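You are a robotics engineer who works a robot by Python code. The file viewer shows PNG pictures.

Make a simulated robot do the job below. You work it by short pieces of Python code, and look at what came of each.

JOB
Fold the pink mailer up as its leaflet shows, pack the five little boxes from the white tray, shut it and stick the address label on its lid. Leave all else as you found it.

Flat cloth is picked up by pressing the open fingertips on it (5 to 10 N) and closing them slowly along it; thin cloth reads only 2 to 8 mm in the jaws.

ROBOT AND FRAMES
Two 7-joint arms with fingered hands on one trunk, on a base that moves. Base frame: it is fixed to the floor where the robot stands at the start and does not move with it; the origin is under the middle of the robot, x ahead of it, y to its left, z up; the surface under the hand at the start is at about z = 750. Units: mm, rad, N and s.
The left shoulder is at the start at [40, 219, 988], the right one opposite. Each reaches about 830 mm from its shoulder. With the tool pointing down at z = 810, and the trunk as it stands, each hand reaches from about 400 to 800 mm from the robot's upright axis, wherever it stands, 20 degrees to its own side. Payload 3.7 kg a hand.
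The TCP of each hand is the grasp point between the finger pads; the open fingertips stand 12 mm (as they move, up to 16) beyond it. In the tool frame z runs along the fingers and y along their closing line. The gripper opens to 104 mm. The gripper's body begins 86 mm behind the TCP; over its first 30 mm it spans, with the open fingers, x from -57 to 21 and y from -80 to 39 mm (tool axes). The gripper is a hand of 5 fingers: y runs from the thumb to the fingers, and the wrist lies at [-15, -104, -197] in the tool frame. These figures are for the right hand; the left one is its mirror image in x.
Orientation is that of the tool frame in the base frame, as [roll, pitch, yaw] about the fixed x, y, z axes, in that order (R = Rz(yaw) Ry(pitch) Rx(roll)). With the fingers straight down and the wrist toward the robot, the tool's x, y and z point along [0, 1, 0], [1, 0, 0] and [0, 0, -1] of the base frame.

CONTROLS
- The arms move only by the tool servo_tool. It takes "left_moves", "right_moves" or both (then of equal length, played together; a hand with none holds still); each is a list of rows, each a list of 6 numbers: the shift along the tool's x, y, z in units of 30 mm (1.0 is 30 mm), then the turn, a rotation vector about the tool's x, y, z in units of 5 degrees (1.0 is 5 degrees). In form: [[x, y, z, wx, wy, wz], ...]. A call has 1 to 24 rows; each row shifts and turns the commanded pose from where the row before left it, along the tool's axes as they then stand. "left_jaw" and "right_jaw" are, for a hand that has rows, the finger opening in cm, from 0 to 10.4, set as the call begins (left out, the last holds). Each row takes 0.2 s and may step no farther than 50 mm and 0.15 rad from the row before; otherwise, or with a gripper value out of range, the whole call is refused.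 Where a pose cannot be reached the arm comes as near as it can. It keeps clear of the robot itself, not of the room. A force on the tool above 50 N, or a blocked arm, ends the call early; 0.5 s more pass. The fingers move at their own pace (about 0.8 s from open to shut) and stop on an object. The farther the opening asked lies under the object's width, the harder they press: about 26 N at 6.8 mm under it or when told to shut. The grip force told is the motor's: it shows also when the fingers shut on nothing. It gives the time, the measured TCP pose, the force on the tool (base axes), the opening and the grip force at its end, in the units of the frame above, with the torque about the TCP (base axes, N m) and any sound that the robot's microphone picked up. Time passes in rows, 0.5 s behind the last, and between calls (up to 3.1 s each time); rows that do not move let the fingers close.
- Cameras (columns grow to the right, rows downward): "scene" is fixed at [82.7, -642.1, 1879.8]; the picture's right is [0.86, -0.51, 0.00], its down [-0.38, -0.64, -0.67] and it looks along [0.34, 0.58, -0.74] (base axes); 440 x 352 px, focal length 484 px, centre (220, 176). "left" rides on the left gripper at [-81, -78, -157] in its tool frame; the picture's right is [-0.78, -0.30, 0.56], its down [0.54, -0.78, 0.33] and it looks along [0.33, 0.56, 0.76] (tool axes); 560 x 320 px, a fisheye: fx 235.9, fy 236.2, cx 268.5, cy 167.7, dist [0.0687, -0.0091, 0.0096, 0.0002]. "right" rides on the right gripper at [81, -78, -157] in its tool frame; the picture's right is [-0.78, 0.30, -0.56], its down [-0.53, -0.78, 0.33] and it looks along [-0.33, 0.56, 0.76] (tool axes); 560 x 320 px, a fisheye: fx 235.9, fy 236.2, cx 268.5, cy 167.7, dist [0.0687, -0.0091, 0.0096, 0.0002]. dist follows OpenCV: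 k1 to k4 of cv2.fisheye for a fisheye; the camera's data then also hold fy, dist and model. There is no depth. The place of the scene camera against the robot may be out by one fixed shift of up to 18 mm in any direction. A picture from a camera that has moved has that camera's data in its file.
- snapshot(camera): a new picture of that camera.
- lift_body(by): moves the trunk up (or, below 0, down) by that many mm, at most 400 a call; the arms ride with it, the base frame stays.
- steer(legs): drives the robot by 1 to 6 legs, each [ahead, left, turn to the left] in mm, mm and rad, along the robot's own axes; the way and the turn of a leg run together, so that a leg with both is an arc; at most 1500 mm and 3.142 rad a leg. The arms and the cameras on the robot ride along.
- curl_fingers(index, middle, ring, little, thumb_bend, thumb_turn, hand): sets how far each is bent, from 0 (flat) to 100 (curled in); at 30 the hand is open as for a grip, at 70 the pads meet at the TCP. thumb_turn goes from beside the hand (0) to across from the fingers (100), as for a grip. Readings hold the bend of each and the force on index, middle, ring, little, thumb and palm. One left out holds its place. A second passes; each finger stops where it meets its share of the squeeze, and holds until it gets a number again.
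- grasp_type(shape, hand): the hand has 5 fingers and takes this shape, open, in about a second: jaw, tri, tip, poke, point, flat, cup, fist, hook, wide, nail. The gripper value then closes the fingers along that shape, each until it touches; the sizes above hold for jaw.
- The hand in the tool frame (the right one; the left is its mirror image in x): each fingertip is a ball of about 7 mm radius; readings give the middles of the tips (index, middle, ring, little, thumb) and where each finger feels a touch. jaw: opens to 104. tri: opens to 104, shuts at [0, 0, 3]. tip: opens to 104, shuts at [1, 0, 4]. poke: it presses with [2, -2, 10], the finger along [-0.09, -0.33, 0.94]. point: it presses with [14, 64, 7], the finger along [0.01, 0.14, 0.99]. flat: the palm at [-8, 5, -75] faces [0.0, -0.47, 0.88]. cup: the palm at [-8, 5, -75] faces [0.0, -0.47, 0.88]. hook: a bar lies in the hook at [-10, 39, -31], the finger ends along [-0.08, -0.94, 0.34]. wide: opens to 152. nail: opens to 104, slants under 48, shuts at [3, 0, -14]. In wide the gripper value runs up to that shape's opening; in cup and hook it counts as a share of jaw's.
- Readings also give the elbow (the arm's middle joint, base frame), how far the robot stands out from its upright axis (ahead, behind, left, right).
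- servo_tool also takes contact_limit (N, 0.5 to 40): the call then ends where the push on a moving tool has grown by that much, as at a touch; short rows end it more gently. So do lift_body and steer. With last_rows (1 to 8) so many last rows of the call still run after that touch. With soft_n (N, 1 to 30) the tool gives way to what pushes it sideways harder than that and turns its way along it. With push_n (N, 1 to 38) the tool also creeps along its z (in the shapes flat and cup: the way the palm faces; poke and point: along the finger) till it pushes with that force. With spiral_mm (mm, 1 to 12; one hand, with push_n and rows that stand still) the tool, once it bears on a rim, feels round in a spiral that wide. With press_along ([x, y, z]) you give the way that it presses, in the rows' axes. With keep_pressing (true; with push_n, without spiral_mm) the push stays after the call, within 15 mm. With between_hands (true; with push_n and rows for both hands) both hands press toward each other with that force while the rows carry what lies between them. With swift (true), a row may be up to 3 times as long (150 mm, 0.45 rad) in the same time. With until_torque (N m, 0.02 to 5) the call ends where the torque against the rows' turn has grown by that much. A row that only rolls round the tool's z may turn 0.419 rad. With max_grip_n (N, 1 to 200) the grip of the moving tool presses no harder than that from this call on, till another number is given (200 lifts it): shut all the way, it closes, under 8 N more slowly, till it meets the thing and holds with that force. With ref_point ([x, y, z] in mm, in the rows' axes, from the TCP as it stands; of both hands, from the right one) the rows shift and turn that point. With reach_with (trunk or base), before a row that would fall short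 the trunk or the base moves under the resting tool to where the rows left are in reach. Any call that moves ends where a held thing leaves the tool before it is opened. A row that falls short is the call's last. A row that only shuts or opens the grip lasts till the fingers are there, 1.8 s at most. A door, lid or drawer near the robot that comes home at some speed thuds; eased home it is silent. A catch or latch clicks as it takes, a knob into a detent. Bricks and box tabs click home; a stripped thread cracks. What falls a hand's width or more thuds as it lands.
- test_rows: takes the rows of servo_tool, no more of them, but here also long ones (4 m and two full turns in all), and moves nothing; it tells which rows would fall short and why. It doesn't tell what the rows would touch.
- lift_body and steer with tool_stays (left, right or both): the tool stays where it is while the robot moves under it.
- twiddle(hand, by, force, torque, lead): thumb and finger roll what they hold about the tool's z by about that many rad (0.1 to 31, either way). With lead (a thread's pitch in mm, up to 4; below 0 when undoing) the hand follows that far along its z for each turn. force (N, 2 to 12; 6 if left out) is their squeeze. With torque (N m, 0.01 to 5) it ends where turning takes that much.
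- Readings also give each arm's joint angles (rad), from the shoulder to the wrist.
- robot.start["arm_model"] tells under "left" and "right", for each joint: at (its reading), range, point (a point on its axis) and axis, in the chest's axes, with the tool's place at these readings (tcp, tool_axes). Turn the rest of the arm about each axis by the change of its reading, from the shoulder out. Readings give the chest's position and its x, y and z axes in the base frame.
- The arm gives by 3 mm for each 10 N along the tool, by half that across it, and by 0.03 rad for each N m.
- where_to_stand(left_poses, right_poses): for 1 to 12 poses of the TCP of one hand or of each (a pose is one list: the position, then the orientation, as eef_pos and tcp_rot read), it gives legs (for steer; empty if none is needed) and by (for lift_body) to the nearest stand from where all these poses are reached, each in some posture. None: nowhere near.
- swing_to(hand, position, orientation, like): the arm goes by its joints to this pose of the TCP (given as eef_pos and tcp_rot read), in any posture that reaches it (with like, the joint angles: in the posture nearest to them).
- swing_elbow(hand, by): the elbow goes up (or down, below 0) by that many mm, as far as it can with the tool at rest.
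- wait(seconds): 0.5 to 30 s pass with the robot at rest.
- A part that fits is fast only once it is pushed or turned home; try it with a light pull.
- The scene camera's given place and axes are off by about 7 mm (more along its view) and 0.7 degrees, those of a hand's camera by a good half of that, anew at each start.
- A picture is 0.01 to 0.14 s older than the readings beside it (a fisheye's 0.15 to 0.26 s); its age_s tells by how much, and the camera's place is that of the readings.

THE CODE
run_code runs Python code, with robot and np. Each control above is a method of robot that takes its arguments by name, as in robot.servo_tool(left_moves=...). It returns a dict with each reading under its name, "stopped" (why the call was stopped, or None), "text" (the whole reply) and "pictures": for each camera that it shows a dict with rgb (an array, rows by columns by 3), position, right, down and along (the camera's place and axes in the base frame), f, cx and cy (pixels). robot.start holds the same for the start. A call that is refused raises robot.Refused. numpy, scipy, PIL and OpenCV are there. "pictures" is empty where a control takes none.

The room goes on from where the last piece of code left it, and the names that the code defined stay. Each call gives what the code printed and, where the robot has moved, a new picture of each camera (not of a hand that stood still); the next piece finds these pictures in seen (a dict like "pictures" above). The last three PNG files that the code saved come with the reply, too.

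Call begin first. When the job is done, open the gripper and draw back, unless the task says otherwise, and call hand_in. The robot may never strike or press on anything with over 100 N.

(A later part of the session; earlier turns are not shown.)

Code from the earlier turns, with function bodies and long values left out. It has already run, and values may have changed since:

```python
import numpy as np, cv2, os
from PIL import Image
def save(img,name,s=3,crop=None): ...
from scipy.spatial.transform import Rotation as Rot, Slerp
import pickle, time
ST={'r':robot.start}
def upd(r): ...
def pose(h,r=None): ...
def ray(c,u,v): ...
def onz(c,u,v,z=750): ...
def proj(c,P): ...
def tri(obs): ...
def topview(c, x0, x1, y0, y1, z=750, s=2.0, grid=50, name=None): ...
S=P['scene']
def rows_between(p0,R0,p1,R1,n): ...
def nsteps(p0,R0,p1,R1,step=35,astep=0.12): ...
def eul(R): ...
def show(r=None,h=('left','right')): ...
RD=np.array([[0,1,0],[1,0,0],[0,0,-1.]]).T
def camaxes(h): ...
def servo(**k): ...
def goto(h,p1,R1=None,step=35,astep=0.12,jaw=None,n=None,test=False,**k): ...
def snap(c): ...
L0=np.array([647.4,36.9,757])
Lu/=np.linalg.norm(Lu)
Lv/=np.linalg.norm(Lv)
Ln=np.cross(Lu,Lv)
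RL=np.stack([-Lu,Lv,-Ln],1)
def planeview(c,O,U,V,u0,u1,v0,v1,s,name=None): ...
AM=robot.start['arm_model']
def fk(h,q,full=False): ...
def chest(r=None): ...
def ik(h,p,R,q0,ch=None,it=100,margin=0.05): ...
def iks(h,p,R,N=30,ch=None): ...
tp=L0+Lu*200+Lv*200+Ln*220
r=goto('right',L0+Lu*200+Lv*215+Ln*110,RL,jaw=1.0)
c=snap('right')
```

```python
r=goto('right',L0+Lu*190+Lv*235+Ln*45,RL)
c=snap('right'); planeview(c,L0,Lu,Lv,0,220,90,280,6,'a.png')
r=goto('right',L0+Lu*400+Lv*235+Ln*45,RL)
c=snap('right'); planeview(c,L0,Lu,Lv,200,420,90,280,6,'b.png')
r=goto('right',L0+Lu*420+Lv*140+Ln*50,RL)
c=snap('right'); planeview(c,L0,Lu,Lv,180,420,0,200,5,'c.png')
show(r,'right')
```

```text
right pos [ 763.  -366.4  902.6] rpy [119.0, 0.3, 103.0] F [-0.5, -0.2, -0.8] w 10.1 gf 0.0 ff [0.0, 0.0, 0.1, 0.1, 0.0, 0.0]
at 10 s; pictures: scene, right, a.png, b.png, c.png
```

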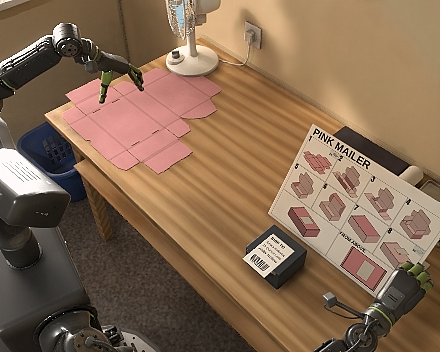

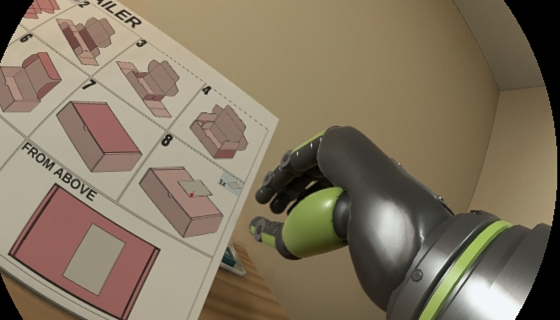

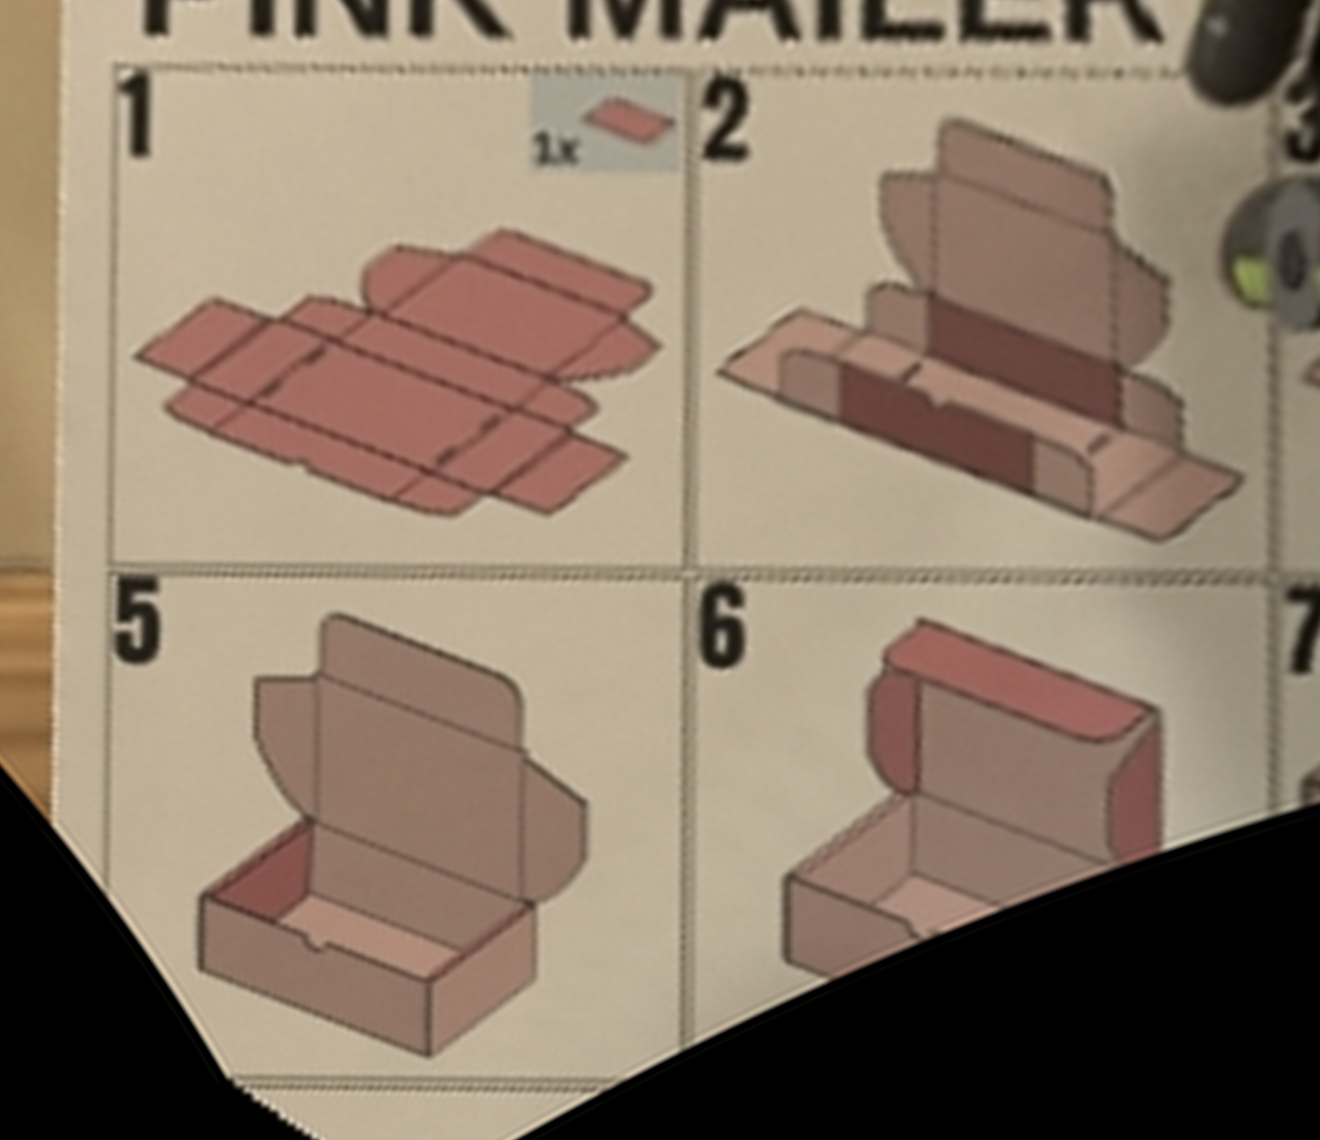

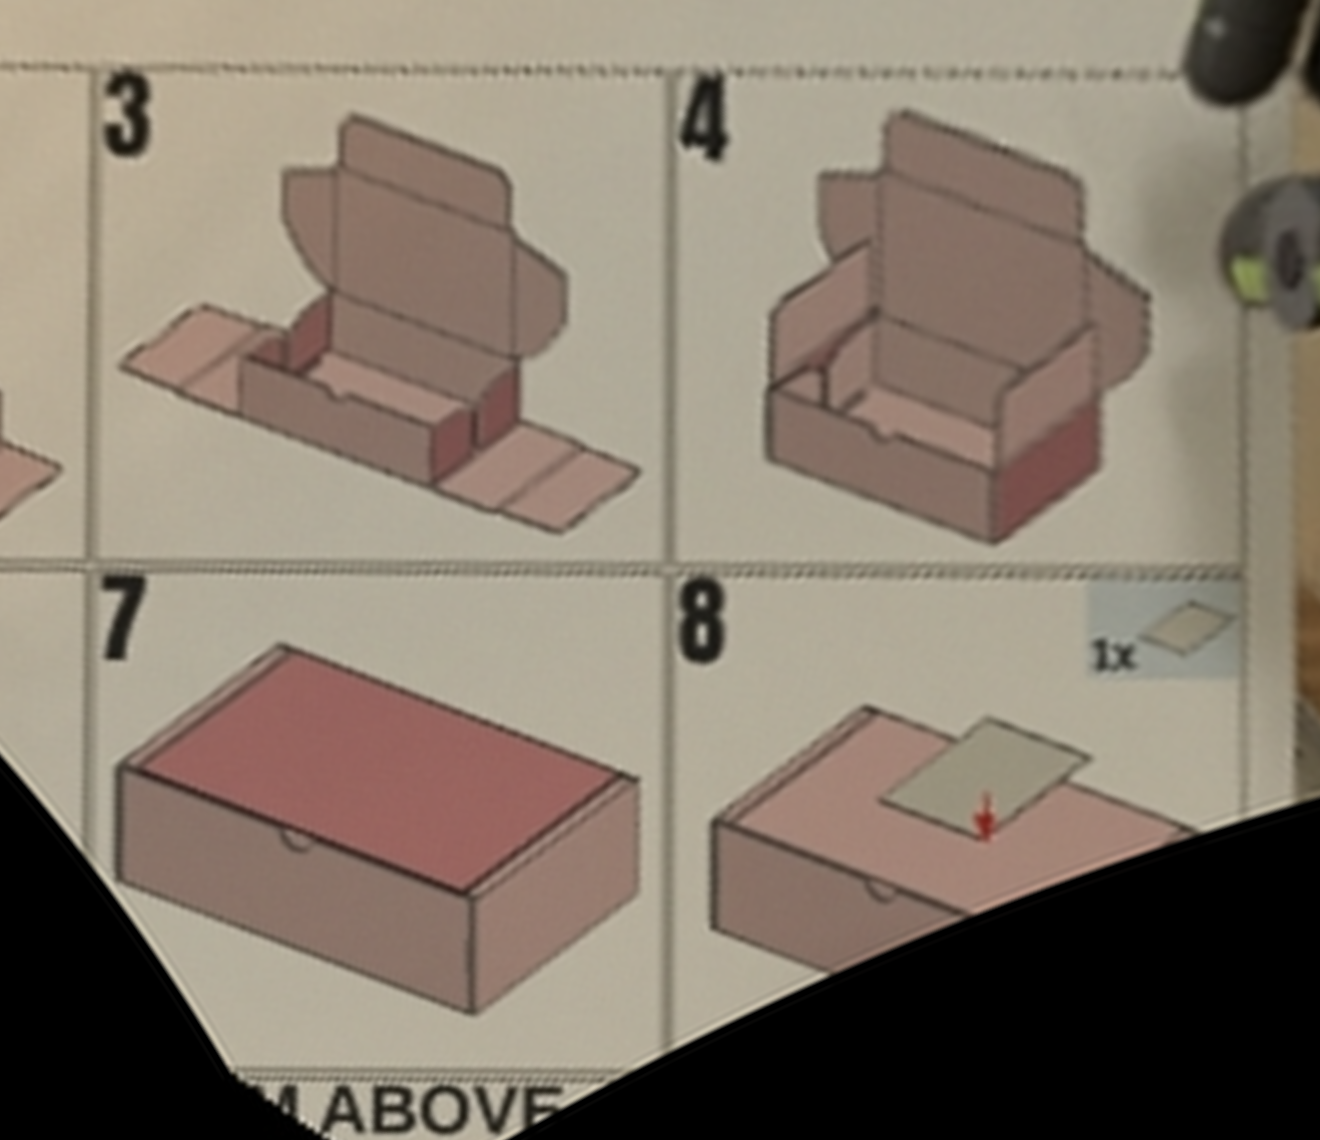

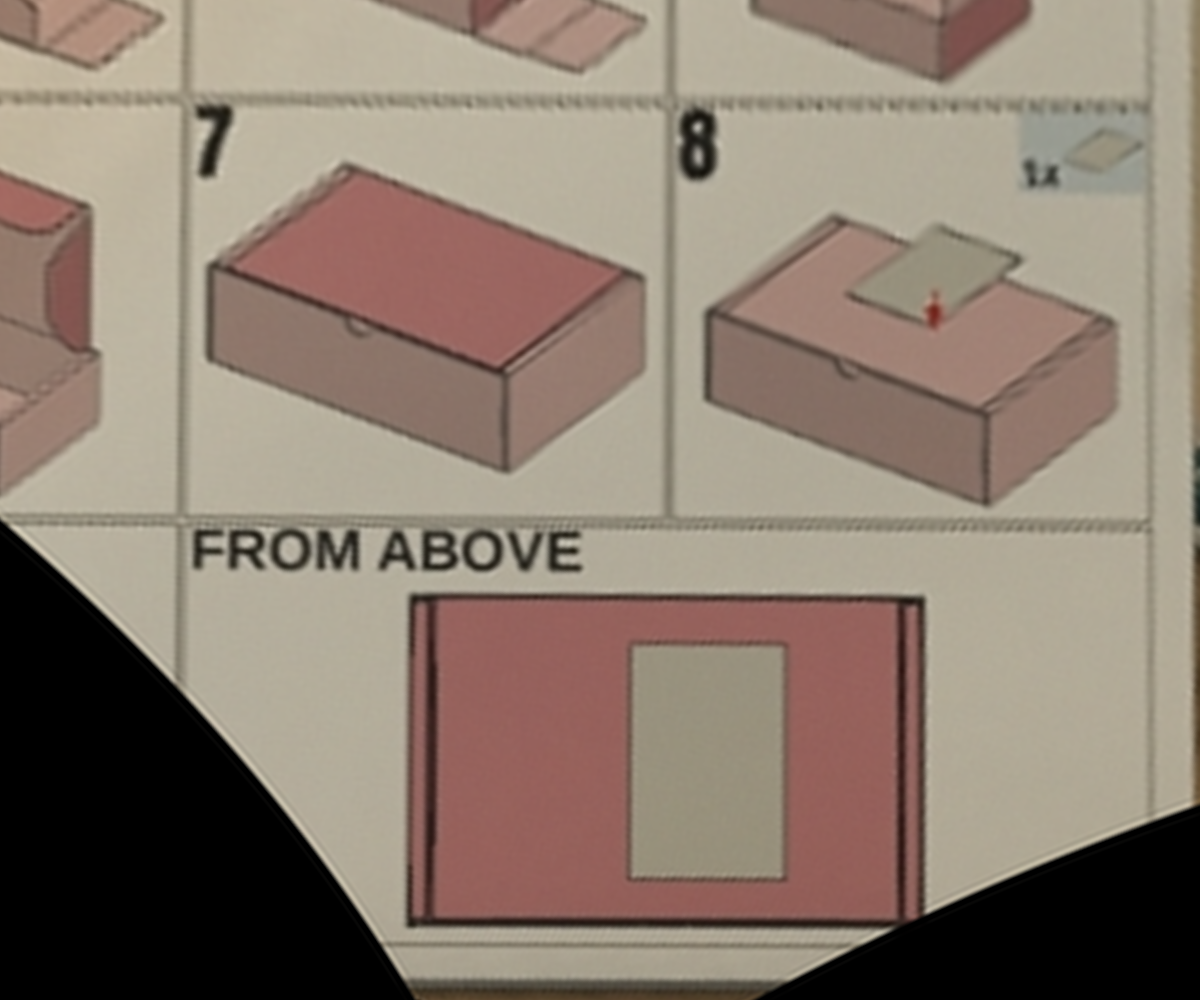

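```python
def Rz(a): return Rot.from_euler('z',a,degrees=True).as_matrix()
def Rx(a): return Rot.from_euler('x',a,degrees=True).as_matrix()
def Ry(a): return Rot.from_euler('y',a,degrees=True).as_matrix()
r=goto('right',L0+Lu*450+Lv*200+Ln*130,RL)
R1=Rz(-10)@RD@Rx(-30)
print(R1[:,2])
r=goto('right',[720,-560,1080],R1)
show(r,'right')
c=snap('right'); save(c['rgb'],'a.png',2.5); c_tray0=c
```

```text
[ 0.5 -0.1 -0.9]
right pos [ 723.9 -548.2 1072.9] rpy [147.3, -0.4, 81.8] F [-0.5, -0.6, -0.2] w 10.1 gf 0.0 ff [0.0, 0.0, 0.0, 0.0, 0.0, 0.1]
at 13 s; pictures: scene, right, a.png
```

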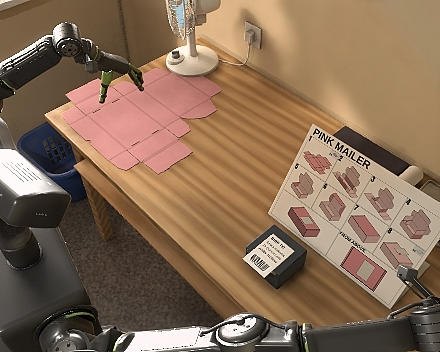

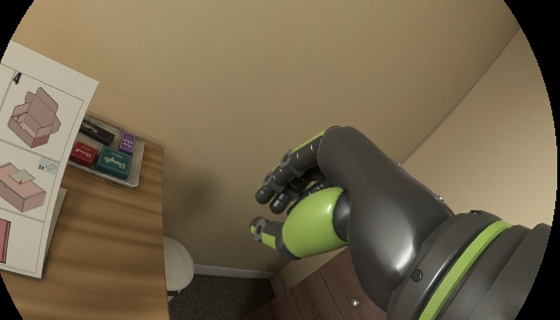

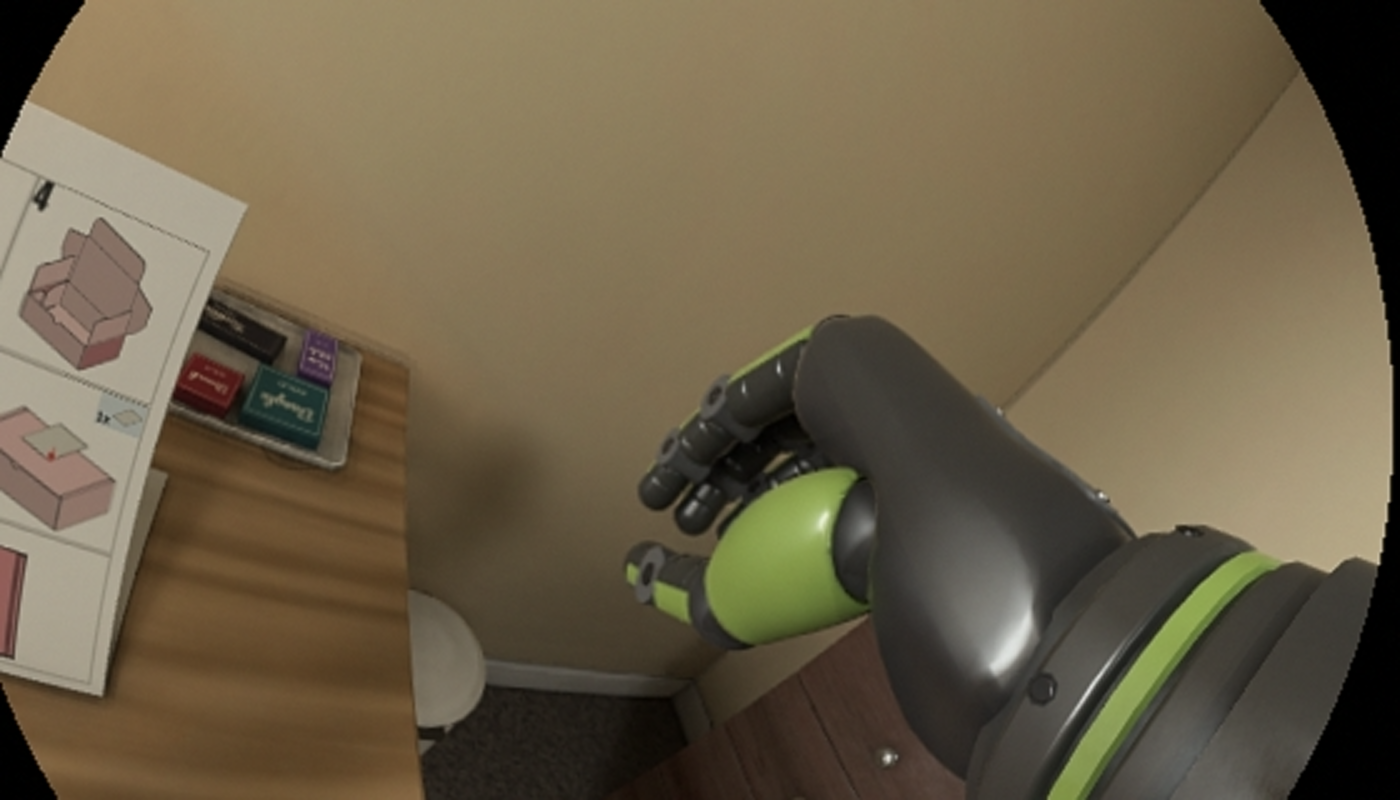

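```python
for n,(u,v) in dict(tc=(409,365),te=(418,790),tray1=(345,465),tray2=(360,352),teal=(288,405),red=(210,385),wallc=(690,690)).items():
    print(n,onz(c,u/2.5,v/2.5,0 if n=='wallc' else 750 if n[0:2] in('tc','te') else 780))
for n,(u,v) in dict(cab1=(610,795),cab2=(870,618),cab3=(720,725)).items():
    print(n,[onz(c,u/2.5,v/2.5,z) for z in (0,400,800)])
R2=Rz(-10)@RD@Rx(15)
goto('right',[520,-520,1080],R2,test=True)
r=goto('right',[520,-520,1080],R2)
show(r,'right')
c=snap('right'); save(c['rgb'],'a.png',2.5); c_floor=c
topview(c,-300,1400,-1600,200,z=0,s=0.6,grid=200,name='b.png')
```

```text
tc [1277.2 -481.9  750. ]
te [ 759.1 -587.6  750. ]
tray1 [1015.4 -461.2  780. ]
tray2 [1199.3 -420.7  780. ]
teal [1091.1 -382.6  750. ]
red [1026.7 -316.8  780. ]
wallc [ 1550.  -1672.1     0. ]
cab1 [array([ 1153.4, -1318.9,     0. ]), array([  958.2, -1019.3,   400. ]), array([ 763. , -719.8,  800. ])]
cab2 [array([ 2358.2, -3225. ,     0. ]), array([ 1749. , -2270.5,   400. ]), array([ 1139.8, -1315.9,   800. ])]
cab3 [array([ 1442.9, -1771.5,     0. ]), array([ 1148.2, -1316.4,   400. ]), array([ 853.5, -861.3,  800. ])]
every row is in reach
right fingertips at the last pose, as now bent (base frame): [[529.0, -517.0, 1074.0], [526.0, -534.0, 1074.0], [525.0, -550.0, 1076.0], [527.0, -566.0, 1089.0], [504.0, -519.0, 1081.0]]
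right pos [ 517.7 -519.8 1080.2] rpy [-165.0, -0.2, 79.9] F [-0.1, -0.5, 0.3] w 10.1 gf 0.0 ff [0.0, 0.1, 0.0, 0.1, 0.0, 0.0]
at 15 s; pictures: scene, right, a.png, b.png
```

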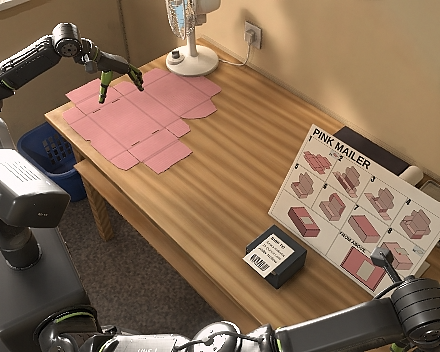

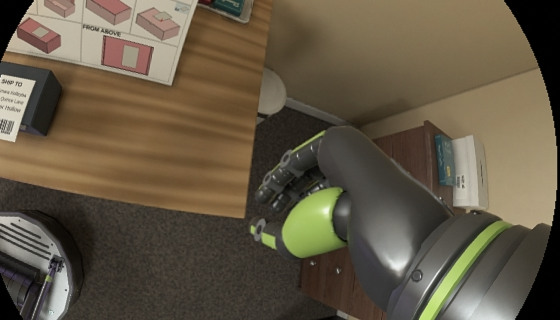

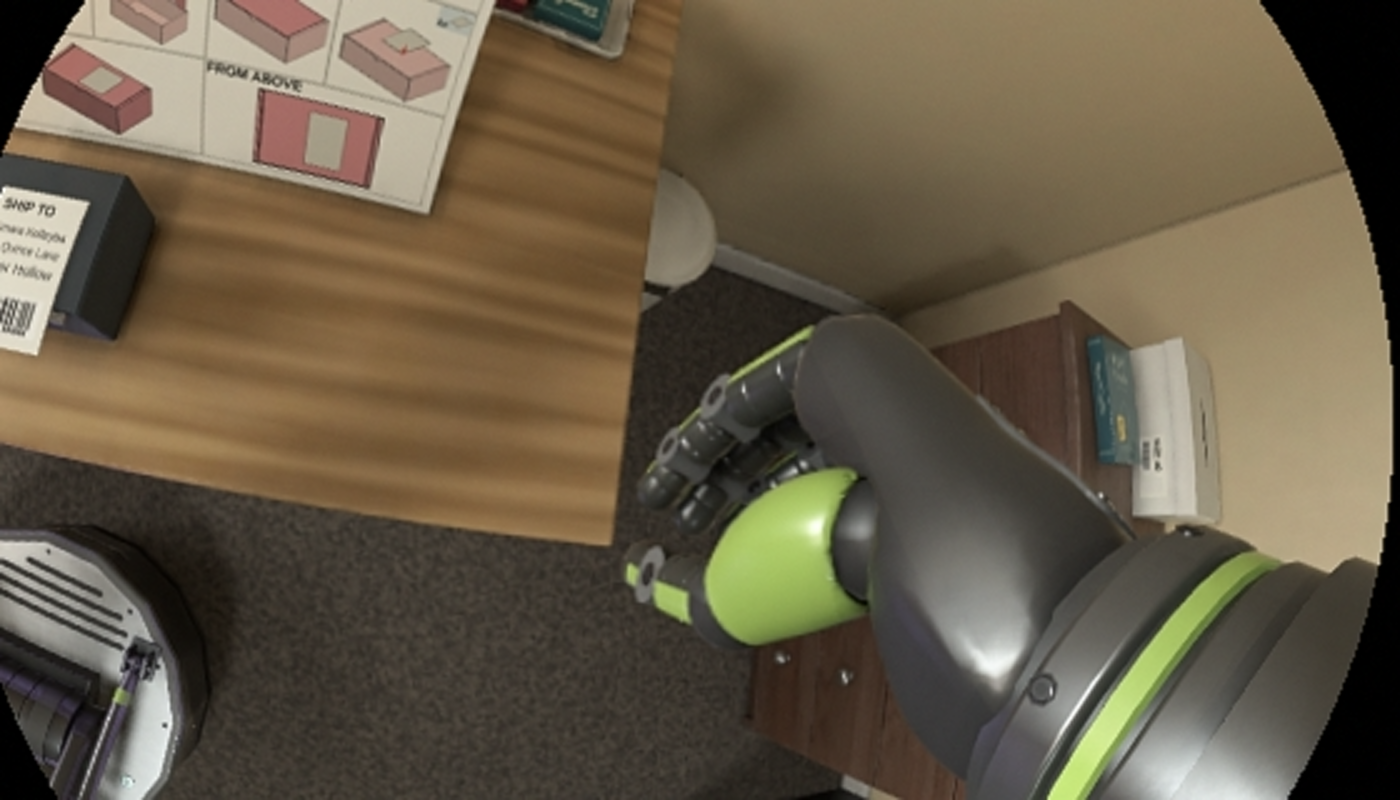

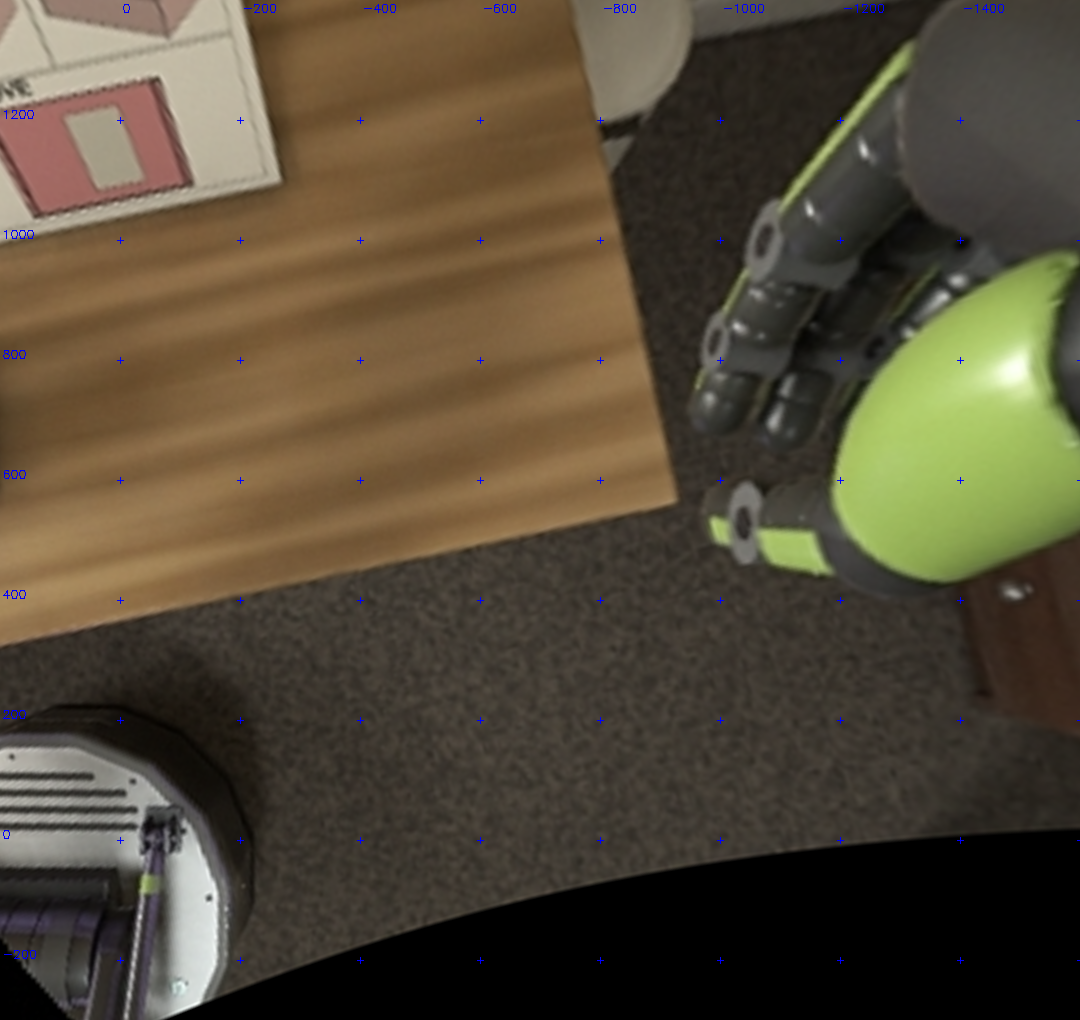

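```python
r=goto('right',[400,-280,1020],Rz(15)@RD)
print(ST['r']['right_joint angles'])
for z in (0,300,400):
    print(z,[onz(S,u/3,v/3,z) for u,v in [(55,430),(150,530),(230,600),(140,370)]])
goto('left',[420,640,1050],Rz(25)@RD,test=True)
r=goto('left',[420,640,1050],Rz(25)@RD,jaw=1)
show(r); print(r['left_joint angles'],r['left_elbow'])
c=snap('left'); save(c['rgb'],'a.png',2.5)
```

```text
[2.492, 0.73, -2.52, 0.665, -0.935, 1.543, 3.014]
0 [array([ 105.1, 1616.9,    0. ]), array([ 181. , 1279.5,    0. ]), array([ 248.2, 1056. ,    0. ]), array([ 292.2, 1701.5,    0. ])]
300 [array([ 101.5, 1256.3,  300. ]), array([165.3, 972.8, 300. ]), array([221.8, 785. , 300. ]), array([ 258.8, 1327.5,  300. ])]
400 [array([ 100.3, 1136.2,  400. ]), array([160.1, 870.6, 400. ]), array([213. , 694.6, 400. ]), array([ 247.6, 1202.8,  400. ])]
every row is in reach
left fingertips at the last pose, as now bent (base frame): [[475.0, 659.0, 1048.0], [468.0, 675.0, 1047.0], [462.0, 691.0, 1051.0], [453.0, 703.0, 1070.0], [366.0, 615.0, 1049.0]]
left pos [ 420.3  641.2 1048.8] rpy [179.9, -0.2, 114.9] F [-0.7, 0.0, -0.3] w 10.0 gf 0.2 ff [0.0, 0.1, 0.1, 0.1, 0.0, 0.0]
right pos [ 511.  -501.6 1076.9] rpy [-165.6, -0.3, 82.0] F [-0.3, 0.0, 0.2] w 10.1 gf 0.1 ff [0.1, 0.0, 0.1, 0.1, 0.0, 0.0]
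[-0.117, 1.984, 0.414, 1.077, 1.756, -1.356, 0.096] [74.5, 508.5, 1120.3]
at 19 s; pictures: scene, right, left, a.png
```

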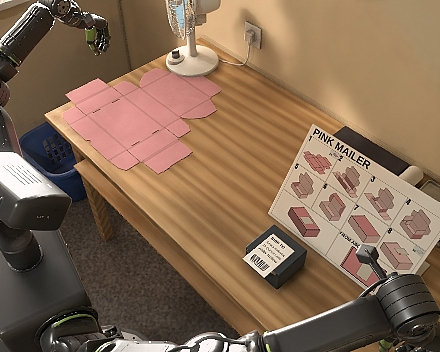

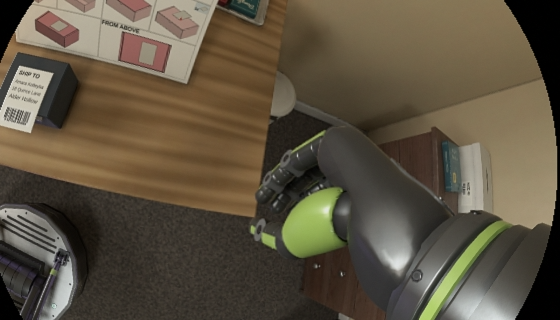

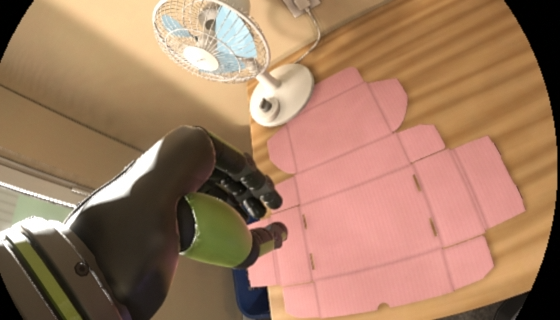

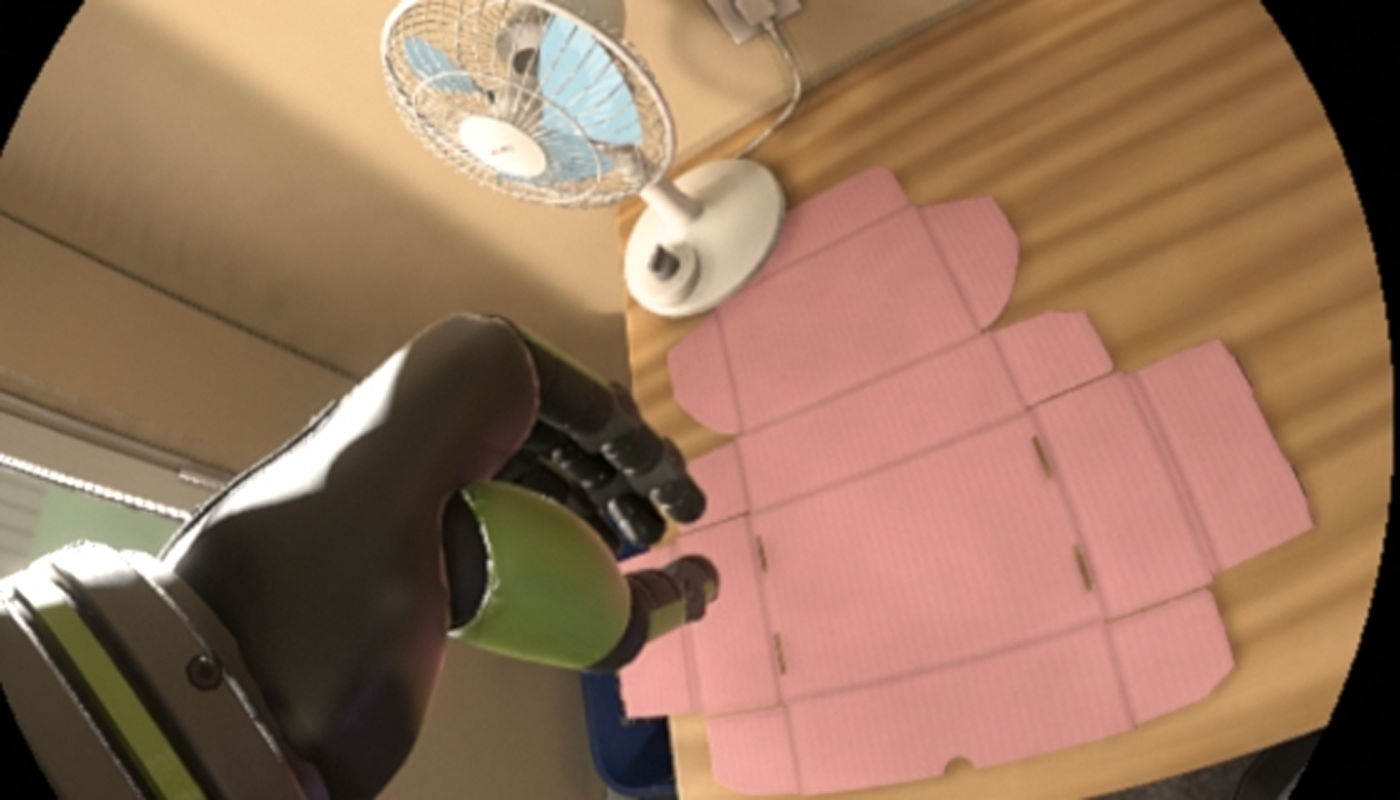

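```python
TA=12.5
def W(X,Y,Z=750):  # table frame -> base frame
    return Rz(TA)@np.array([X,Y,Z],float)
def T(p): return Rz(-TA)@np.array(p,float)
def tview(c,X0,X1,Y0,Y1,z=750,s=2.,grid=50,name=None,F=None):
    F=F or W
    O=F(0,0,z); ex=F(1,0,z)-O; ey=F(0,1,z)-O
    im=planeview(c,O,-ey,ex,-Y1,-Y0,X0,X1,s).copy()
    if grid:
        for x in np.arange(np.ceil(X0/grid)*grid,X1,grid):
            r=int((X1-x)*s); cv2.putText(im,str(int(x)),(2,r-2),0,0.45,(0,0,255),1)
            for y in np.arange(np.ceil(Y0/grid)*grid,Y1,grid):
                cv2.drawMarker(im,(int((Y1-y)*s),r),(0,0,255),cv2.MARKER_CROSS,7,1)
        for y in np.arange(np.ceil(Y0/grid)*grid,Y1,grid):
            cv2.putText(im,str(int(y)),(int((Y1-y)*s)+2,12),0,0.45,(0,0,255),1)
    if name: Image.fromarray(im).save(name)
    return im
tview(c,350,1150,200,850,s=1.6,name='a.png'); c_blank0=c
tview(snap('scene'),350,1150,200,850,s=1.6,name='b.png')
for m,q,el in iks('right',[420,-250,1000],Rz(20)@RD)[:12]: print(round(m,2),np.round(q,2).tolist(),el)
print(robot.servo_tool(right_moves=[[0]*6])['text'])
```

```text
0.51 [-0.58, 2.02, 1.12, 2.0, 1.82, -1.26, 0.51] [ 129.8 -500.2 1113.3]
0.51 [-0.55, 2.03, 1.09, 2.0, 1.83, -1.24, 0.51] [ 127.8 -499.5 1116.3]
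0.44 [-0.28, 2.13, 0.73, 2.0, 1.95, -1.08, 0.45] [ 102.6 -484.5 1156.9]
0.42 [1.89, 1.13, -1.2, 2.0, -1.5, 1.56, -2.58] [ 179.6 -501.8 1043.5]
0.38 [-0.2, 2.18, 0.61, 2.0, 2.02, -1.0, 0.41] [  92.7 -475.1 1174.1]
0.38 [1.76, 1.11, -1.03, 2.0, 1.6, -1.63, 0.57] [ 191.8 -497.9 1028.2]
0.37 [-0.18, 2.2, 0.59, 2.0, 2.03, -0.99, 0.4] [  90.7 -472.7 1177.8]
0.35 [-0.17, 2.21, 0.56, 2.0, 2.05, -0.97, 0.4] [  88.8 -470.4 1181.3]
0.29 [1.61, 1.06, -0.84, 2.0, -1.6, 1.72, -2.58] [ 207.5 -490.7 1009. ]
0.22 [-0.07, 2.34, 0.38, 2.0, 2.2, -0.84, 0.29] [  72.1 -444.3 1214.1]
0.06 [1.38, 0.89, -0.5, 2.0, -1.73, 1.95, -2.6] [ 245.8 -462.2  966.8]
0.05 [1.37, 0.88, -0.48, 2.0, 1.41, -1.96, 0.54] [ 247.4 -460.6  965.2]
time: 18.9
left_eef_pos: [420.3, 641.1, 1048.5]
left_tcp_rot: [3.141, -0.005, 2.005]
left_contact_force: [0.4, 0.4, 0.4]
left_mean force: [0.53, 0.15, 0.15]
left_wrist_torque: [-0.01, -0.02, -0.01]
left_width: 10.0
left_finger_force: 0.0
left_shape: jaw
left_bend: [67.0, 66.0, 66.0, 66.0, 67.0, 100.0]
left_finger forces: [0.0, 0.0, 0.0, 0.0, 0.0, 0.0]
left_fingertips: [[-5.2, 11.4, 4.3], [11.3, 11.9, 3.9], [27.5, 12.4, 0.1], [41.6, 13.2, -12.1], [0.5, -12.6, 2.9]]
left_joint angles: [-0.119, 1.984, 0.414, 1.077, 1.756, -1.356, 0.096]
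left_elbow: [75.1, 503.5, 1118.1]
right_eef_pos: [511.0, -501.6, 1076.9]
right_tcp_rot: [-2.891, -0.005, 1.431]
right_contact_force: [-0.2, 0.5, 0.0]
right_mean force: [0.04, -0.41, 0.19]
right_wrist_torque: [-0.02, 0.04, -0.02]
right_width: 10.1
right_finger_force: 0.0
right_shape: jaw
right_bend: [66.0, 66.0, 66.0, 66.0, 66.0, 100.0]
right_finger forces: [0.1, 0.1, 0.1, 0.0, 0.0, 0.0]
right_fingertips: [[5.9, 11.8, 4.0], [-11.3, 11.8, 4.5], [-26.6, 13.0, 1.3], [-43.1, 15.0, -11.8], [-0.3, -12.7, 3.0]]
right_joint angles: [2.48, 0.71, -2.512, 0.618, -0.93, 1.566, 2.997]
right_elbow: [204.8, -418.1, 1174.0]
right joints allow a turn about the tool's z of: [0.0, -0.175]
trunk travel left (down, up): [-225.0, 246.0]
robot x, y, heading: [-2.8, 3.6, -0.001]
stands out: [572.0, 428.0, 708.0, 571.0]
chest position: [-0.6, -0.8, 989.1]
chest axes: [[1.0, 0.0, -0.0007], [0.0, 1.0, -0.0006], [0.0007, 0.0006, 1.0]]
at 19 s; pictures: scene, a.png, b.png
```

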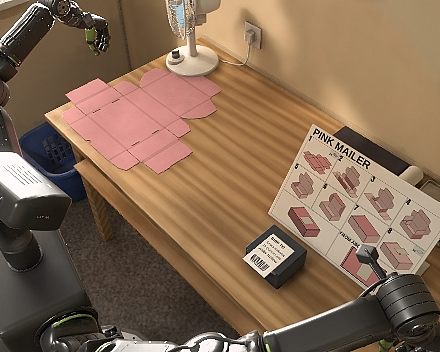

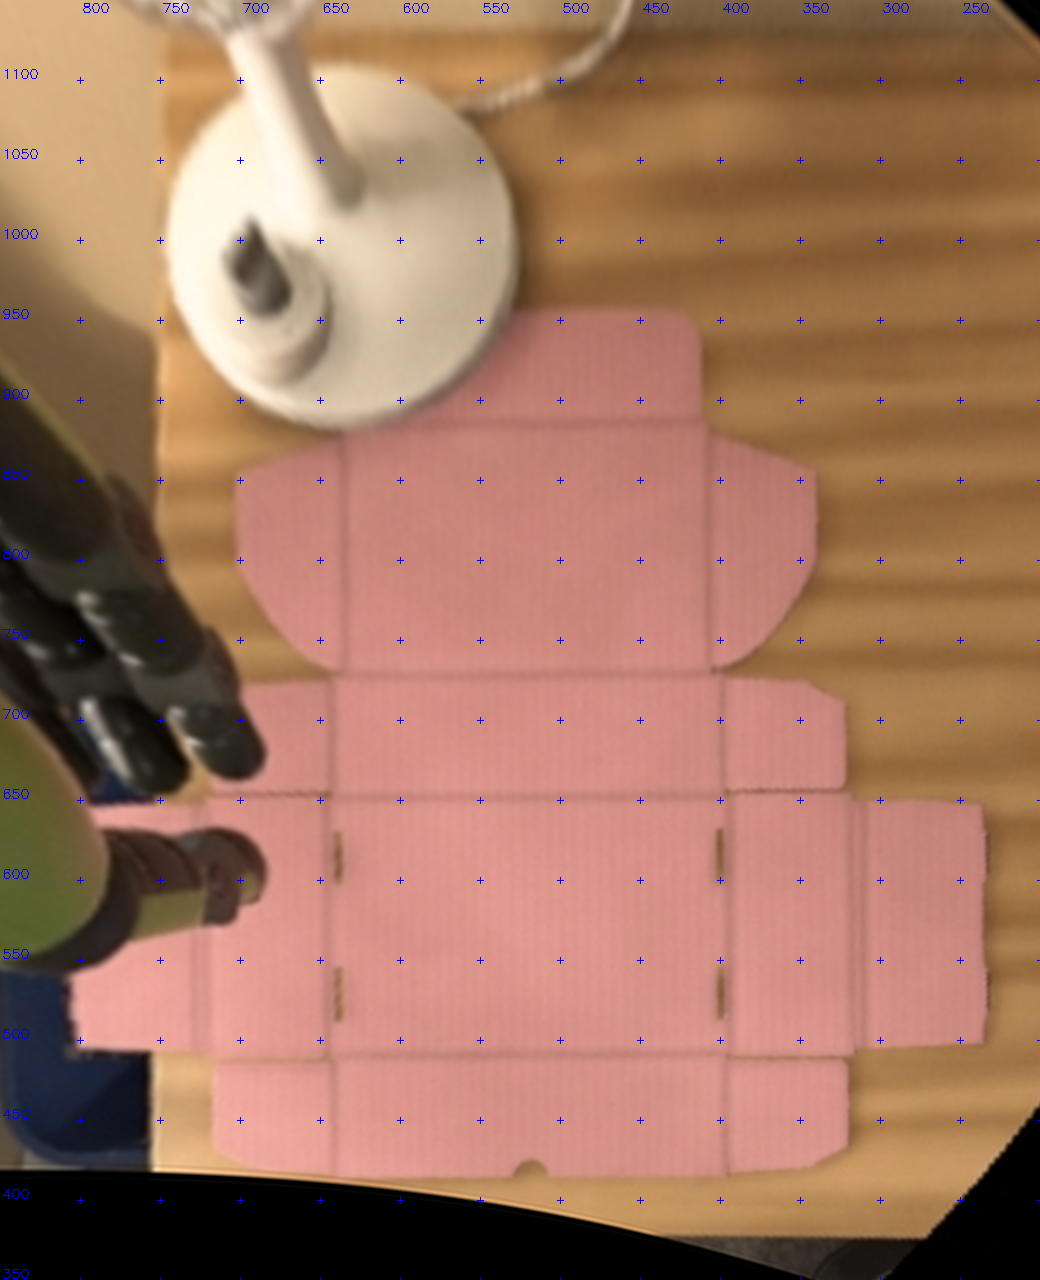

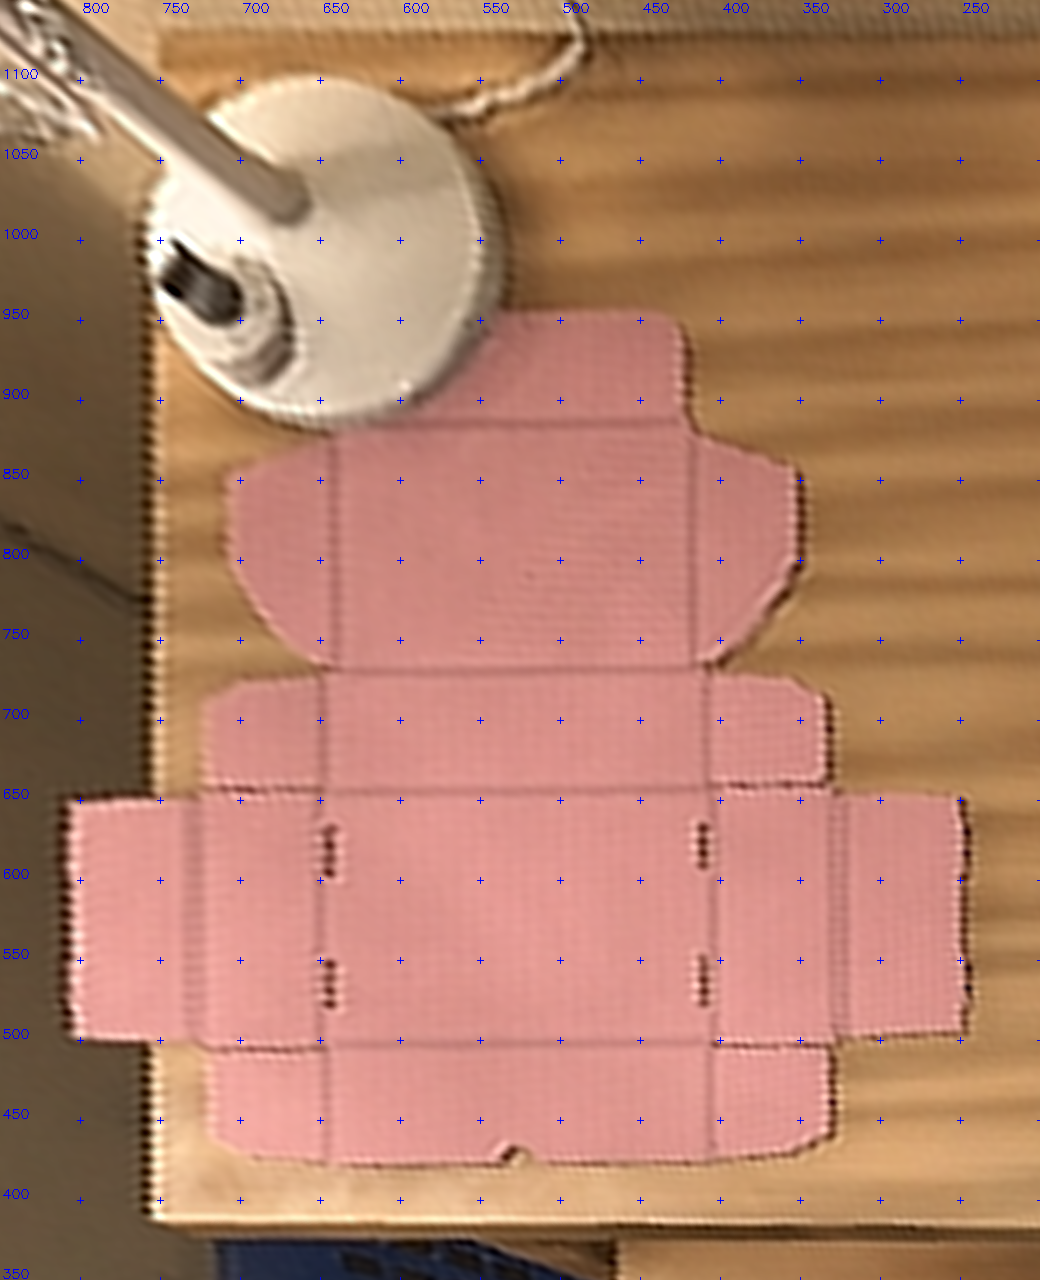

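```python
t0=time.time()
for zc in (989,1100,1220):
    ch=(np.array([0,0,zc]),np.eye(3))
    for pos,yaw,tilt in [((600,-100,770),0,0),((600,-100,770),45,0),((600,-100,770),90,0),((480,-50,770),45,0),((600,-150,770),90,-50),((450,-50,750),0,-60),((750,-100,770),30,0),((600,-100,900),120,0)]:
        o=iks('right',pos,Rz(yaw)@RD@Rx(tilt),N=14,ch=ch)
        print(zc,pos,yaw,tilt,(round(o[0][0],2),np.round(o[0][1],2).tolist(),o[0][2]) if o else None)
print(time.time()-t0)
```

```text
989 (600, -100, 770) 0 0 (np.float64(0.59), [1.8, 0.45, -1.98, 1.53, -1.99, 1.0, -1.86], array([ 327.6, -342.1, 1047.2]))
989 (600, -100, 770) 45 0 (np.float64(0.64), [1.06, 0.39, -0.73, 1.36, 1.02, -1.37, -0.15], array([ 306.9, -328.9,  855.6]))
989 (600, -100, 770) 90 0 (np.float64(0.48), [1.29, 0.28, -0.9, 0.81, 1.55, -1.53, -1.15], array([ 340.2, -294. ,  916.8]))
989 (480, -50, 770) 45 0 (np.float64(0.53), [0.93, 0.47, -0.81, 1.9, 0.93, -1.48, 0.25], array([ 279.1, -352.4,  826.9]))
989 (600, -150, 770) 90 -50 None
989 (450, -50, 750) 0 -60 (np.float64(0.4), [0.28, 0.43, -1.15, 2.11, -1.18, -1.24, 1.36], array([ 129.7, -337.1,  707.3]))
989 (750, -100, 770) 30 0 None
989 (600, -100, 900) 120 0 None
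1100 (600, -100, 770) 0 0 (np.float64(0.84), [1.19, 0.46, -1.42, 1.43, 0.67, -1.16, 1.1], array([ 312.7, -343.1,  993. ]))
1100 (600, -100, 770) 45 0 (np.float64(0.79), [0.91, 0.39, -0.83, 1.26, 0.99, -1.12, -0.24], array([ 284.2, -328.8,  928.4]))
1100 (600, -100, 770) 90 0 (np.float64(0.61), [1.17, 0.23, -0.98, 0.65, 1.58, -1.36, -1.34], array([ 331.8, -278.3,  989.4]))
1100 (480, -50, 770) 45 0 (np.float64(0.71), [0.69, 0.46, -0.84, 1.81, 0.75, -1.26, 0.13], array([ 234.6, -349. ,  884.3]))
1100 (600, -150, 770) 90 -50 None
1100 (450, -50, 750) 0 -60 (np.float64(0.75), [0.21, 0.41, -1.2, 1.76, -1.41, -1.19, 1.74], array([ 108. , -328.6,  809. ]))
1100 (750, -100, 770) 30 0 None
1100 (600, -100, 900) 120 0 None
1220 (600, -100, 770) 0 0 (np.float64(0.6), [0.67, 0.2, -0.78, 1.16, 0.18, -1.05, 0.7], array([ 246.1, -268.8,  983.5]))
1220 (600, -100, 770) 45 0 (np.float64(0.72), [0.84, 0.32, -0.96, 0.97, 1.08, -0.81, -0.42], array([ 275.3, -305.2, 1024.4]))
1220 (600, -100, 770) 90 0 None
1220 (480, -50, 770) 45 0 (np.float64(0.85), [0.59, 0.45, -0.99, 1.56, 0.68, -0.93, 0.07], array([ 211.6, -343.8,  982.8]))
1220 (600, -150, 770) 90 -50 None
1220 (450, -50, 750) 0 -60 (np.float64(0.66), [0.2, 0.25, -1.25, 1.22, -1.61, -1.22, 2.17], array([ 108.2, -282.2,  915.9]))
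1220 (750, -100, 770) 30 0 None
1220 (600, -100, 900) 120 0 None
12.362072706222534
at 19 s; pictures: none, as the robot has not moved
```

```python
r=upd(robot.lift_body(by=120)); show(r)
def swing(h,p,R,like=None):
    kw={} if like is None else {'like':list(like)}
    r=upd(robot.swing_to(hand=h,position=[float(a) for a in p],orientation=eul(R),**kw))
    if r['stopped']: print('STOPPED',r['stopped'])
    return r
r=swing('right',[450,-200,1080],Rz(20)@RD@Rx(-20),[0.9,0.5,-0.9,1.8,0.7,-1.2,0.4]); print(r['right_joint angles'],r['right_elbow'])
for m,q,el in iks('left',[450,200,1080],Rz(-20)@RD@Rx(-20),N=14)[:8]: print(round(m,2),np.round(q,2).tolist(),el)
```

```text
left pos [ 420.1  642.8 1166.6] rpy [180.0, -0.3, 114.9] F [0.1, -0.5, -1.0] w 10.0 gf 0.1 ff [0.0, 0.0, 0.1, 0.0, 0.0, 0.0]
right pos [ 510.  -503.4 1196.4] rpy [-165.6, -0.3, 82.0] F [0.8, -0.6, 0.0] w 10.1 gf 0.1 ff [0.1, 0.0, 0.0, 0.1, 0.0, 0.1]
[1.574, 1.197, -1.056, 2.276, 1.234, -1.229, 0.782] [172.7, -507.4, 1114.9]
0.24 [1.79, 1.23, -1.3, 2.27, -1.89, 1.14, -2.33] [ 158.8  510.3 1135.5]
0.24 [1.11, 0.98, -0.47, 2.27, -2.01, 1.52, -2.49] [ 213.2  475.5 1038.2]
0.24 [1.12, 0.99, -0.49, 2.27, 1.14, -1.51, 0.66] [ 211.6  477.1 1040.4]
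0.24 [-0.24, 2.13, 0.52, 2.27, 1.34, -0.62, 0.99] [  98.8  480.8 1271.5]
0.05 [0.93, 0.52, -0.08, 2.27, 0.89, -1.96, 0.38] [273.6 374.2 956.2]
0.05 [0.93, 0.52, -0.08, 2.27, 0.89, -1.96, 0.38] [273.6 374.1 956.2]
0.05 [0.93, 0.52, -0.08, 2.27, 0.89, -1.96, 0.38] [273.6 374.1 956.1]
at 25 s; pictures: scene, right, left
```

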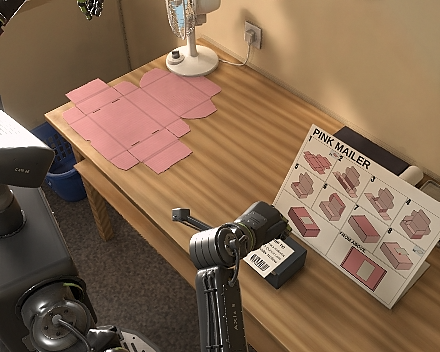

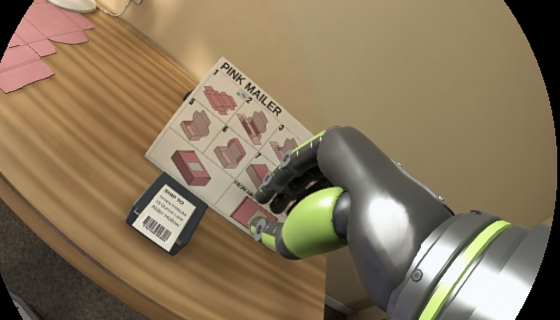

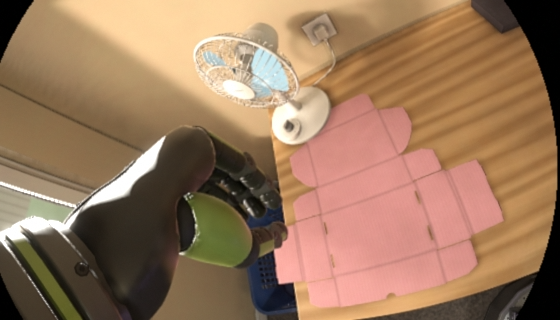

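```python
c_blank1=snap('left')
r=swing('left',[120,640,1130],Rz(80)@RD,ST['r']['left_joint angles'])
c=snap('left'); save(c['rgb'],'a.png',2)
tview(c,-900,900,-200,1700,z=0,s=0.5,grid=200,name='b.png')
```

```text
at 29 s; pictures: scene, left, a.png, b.png
```

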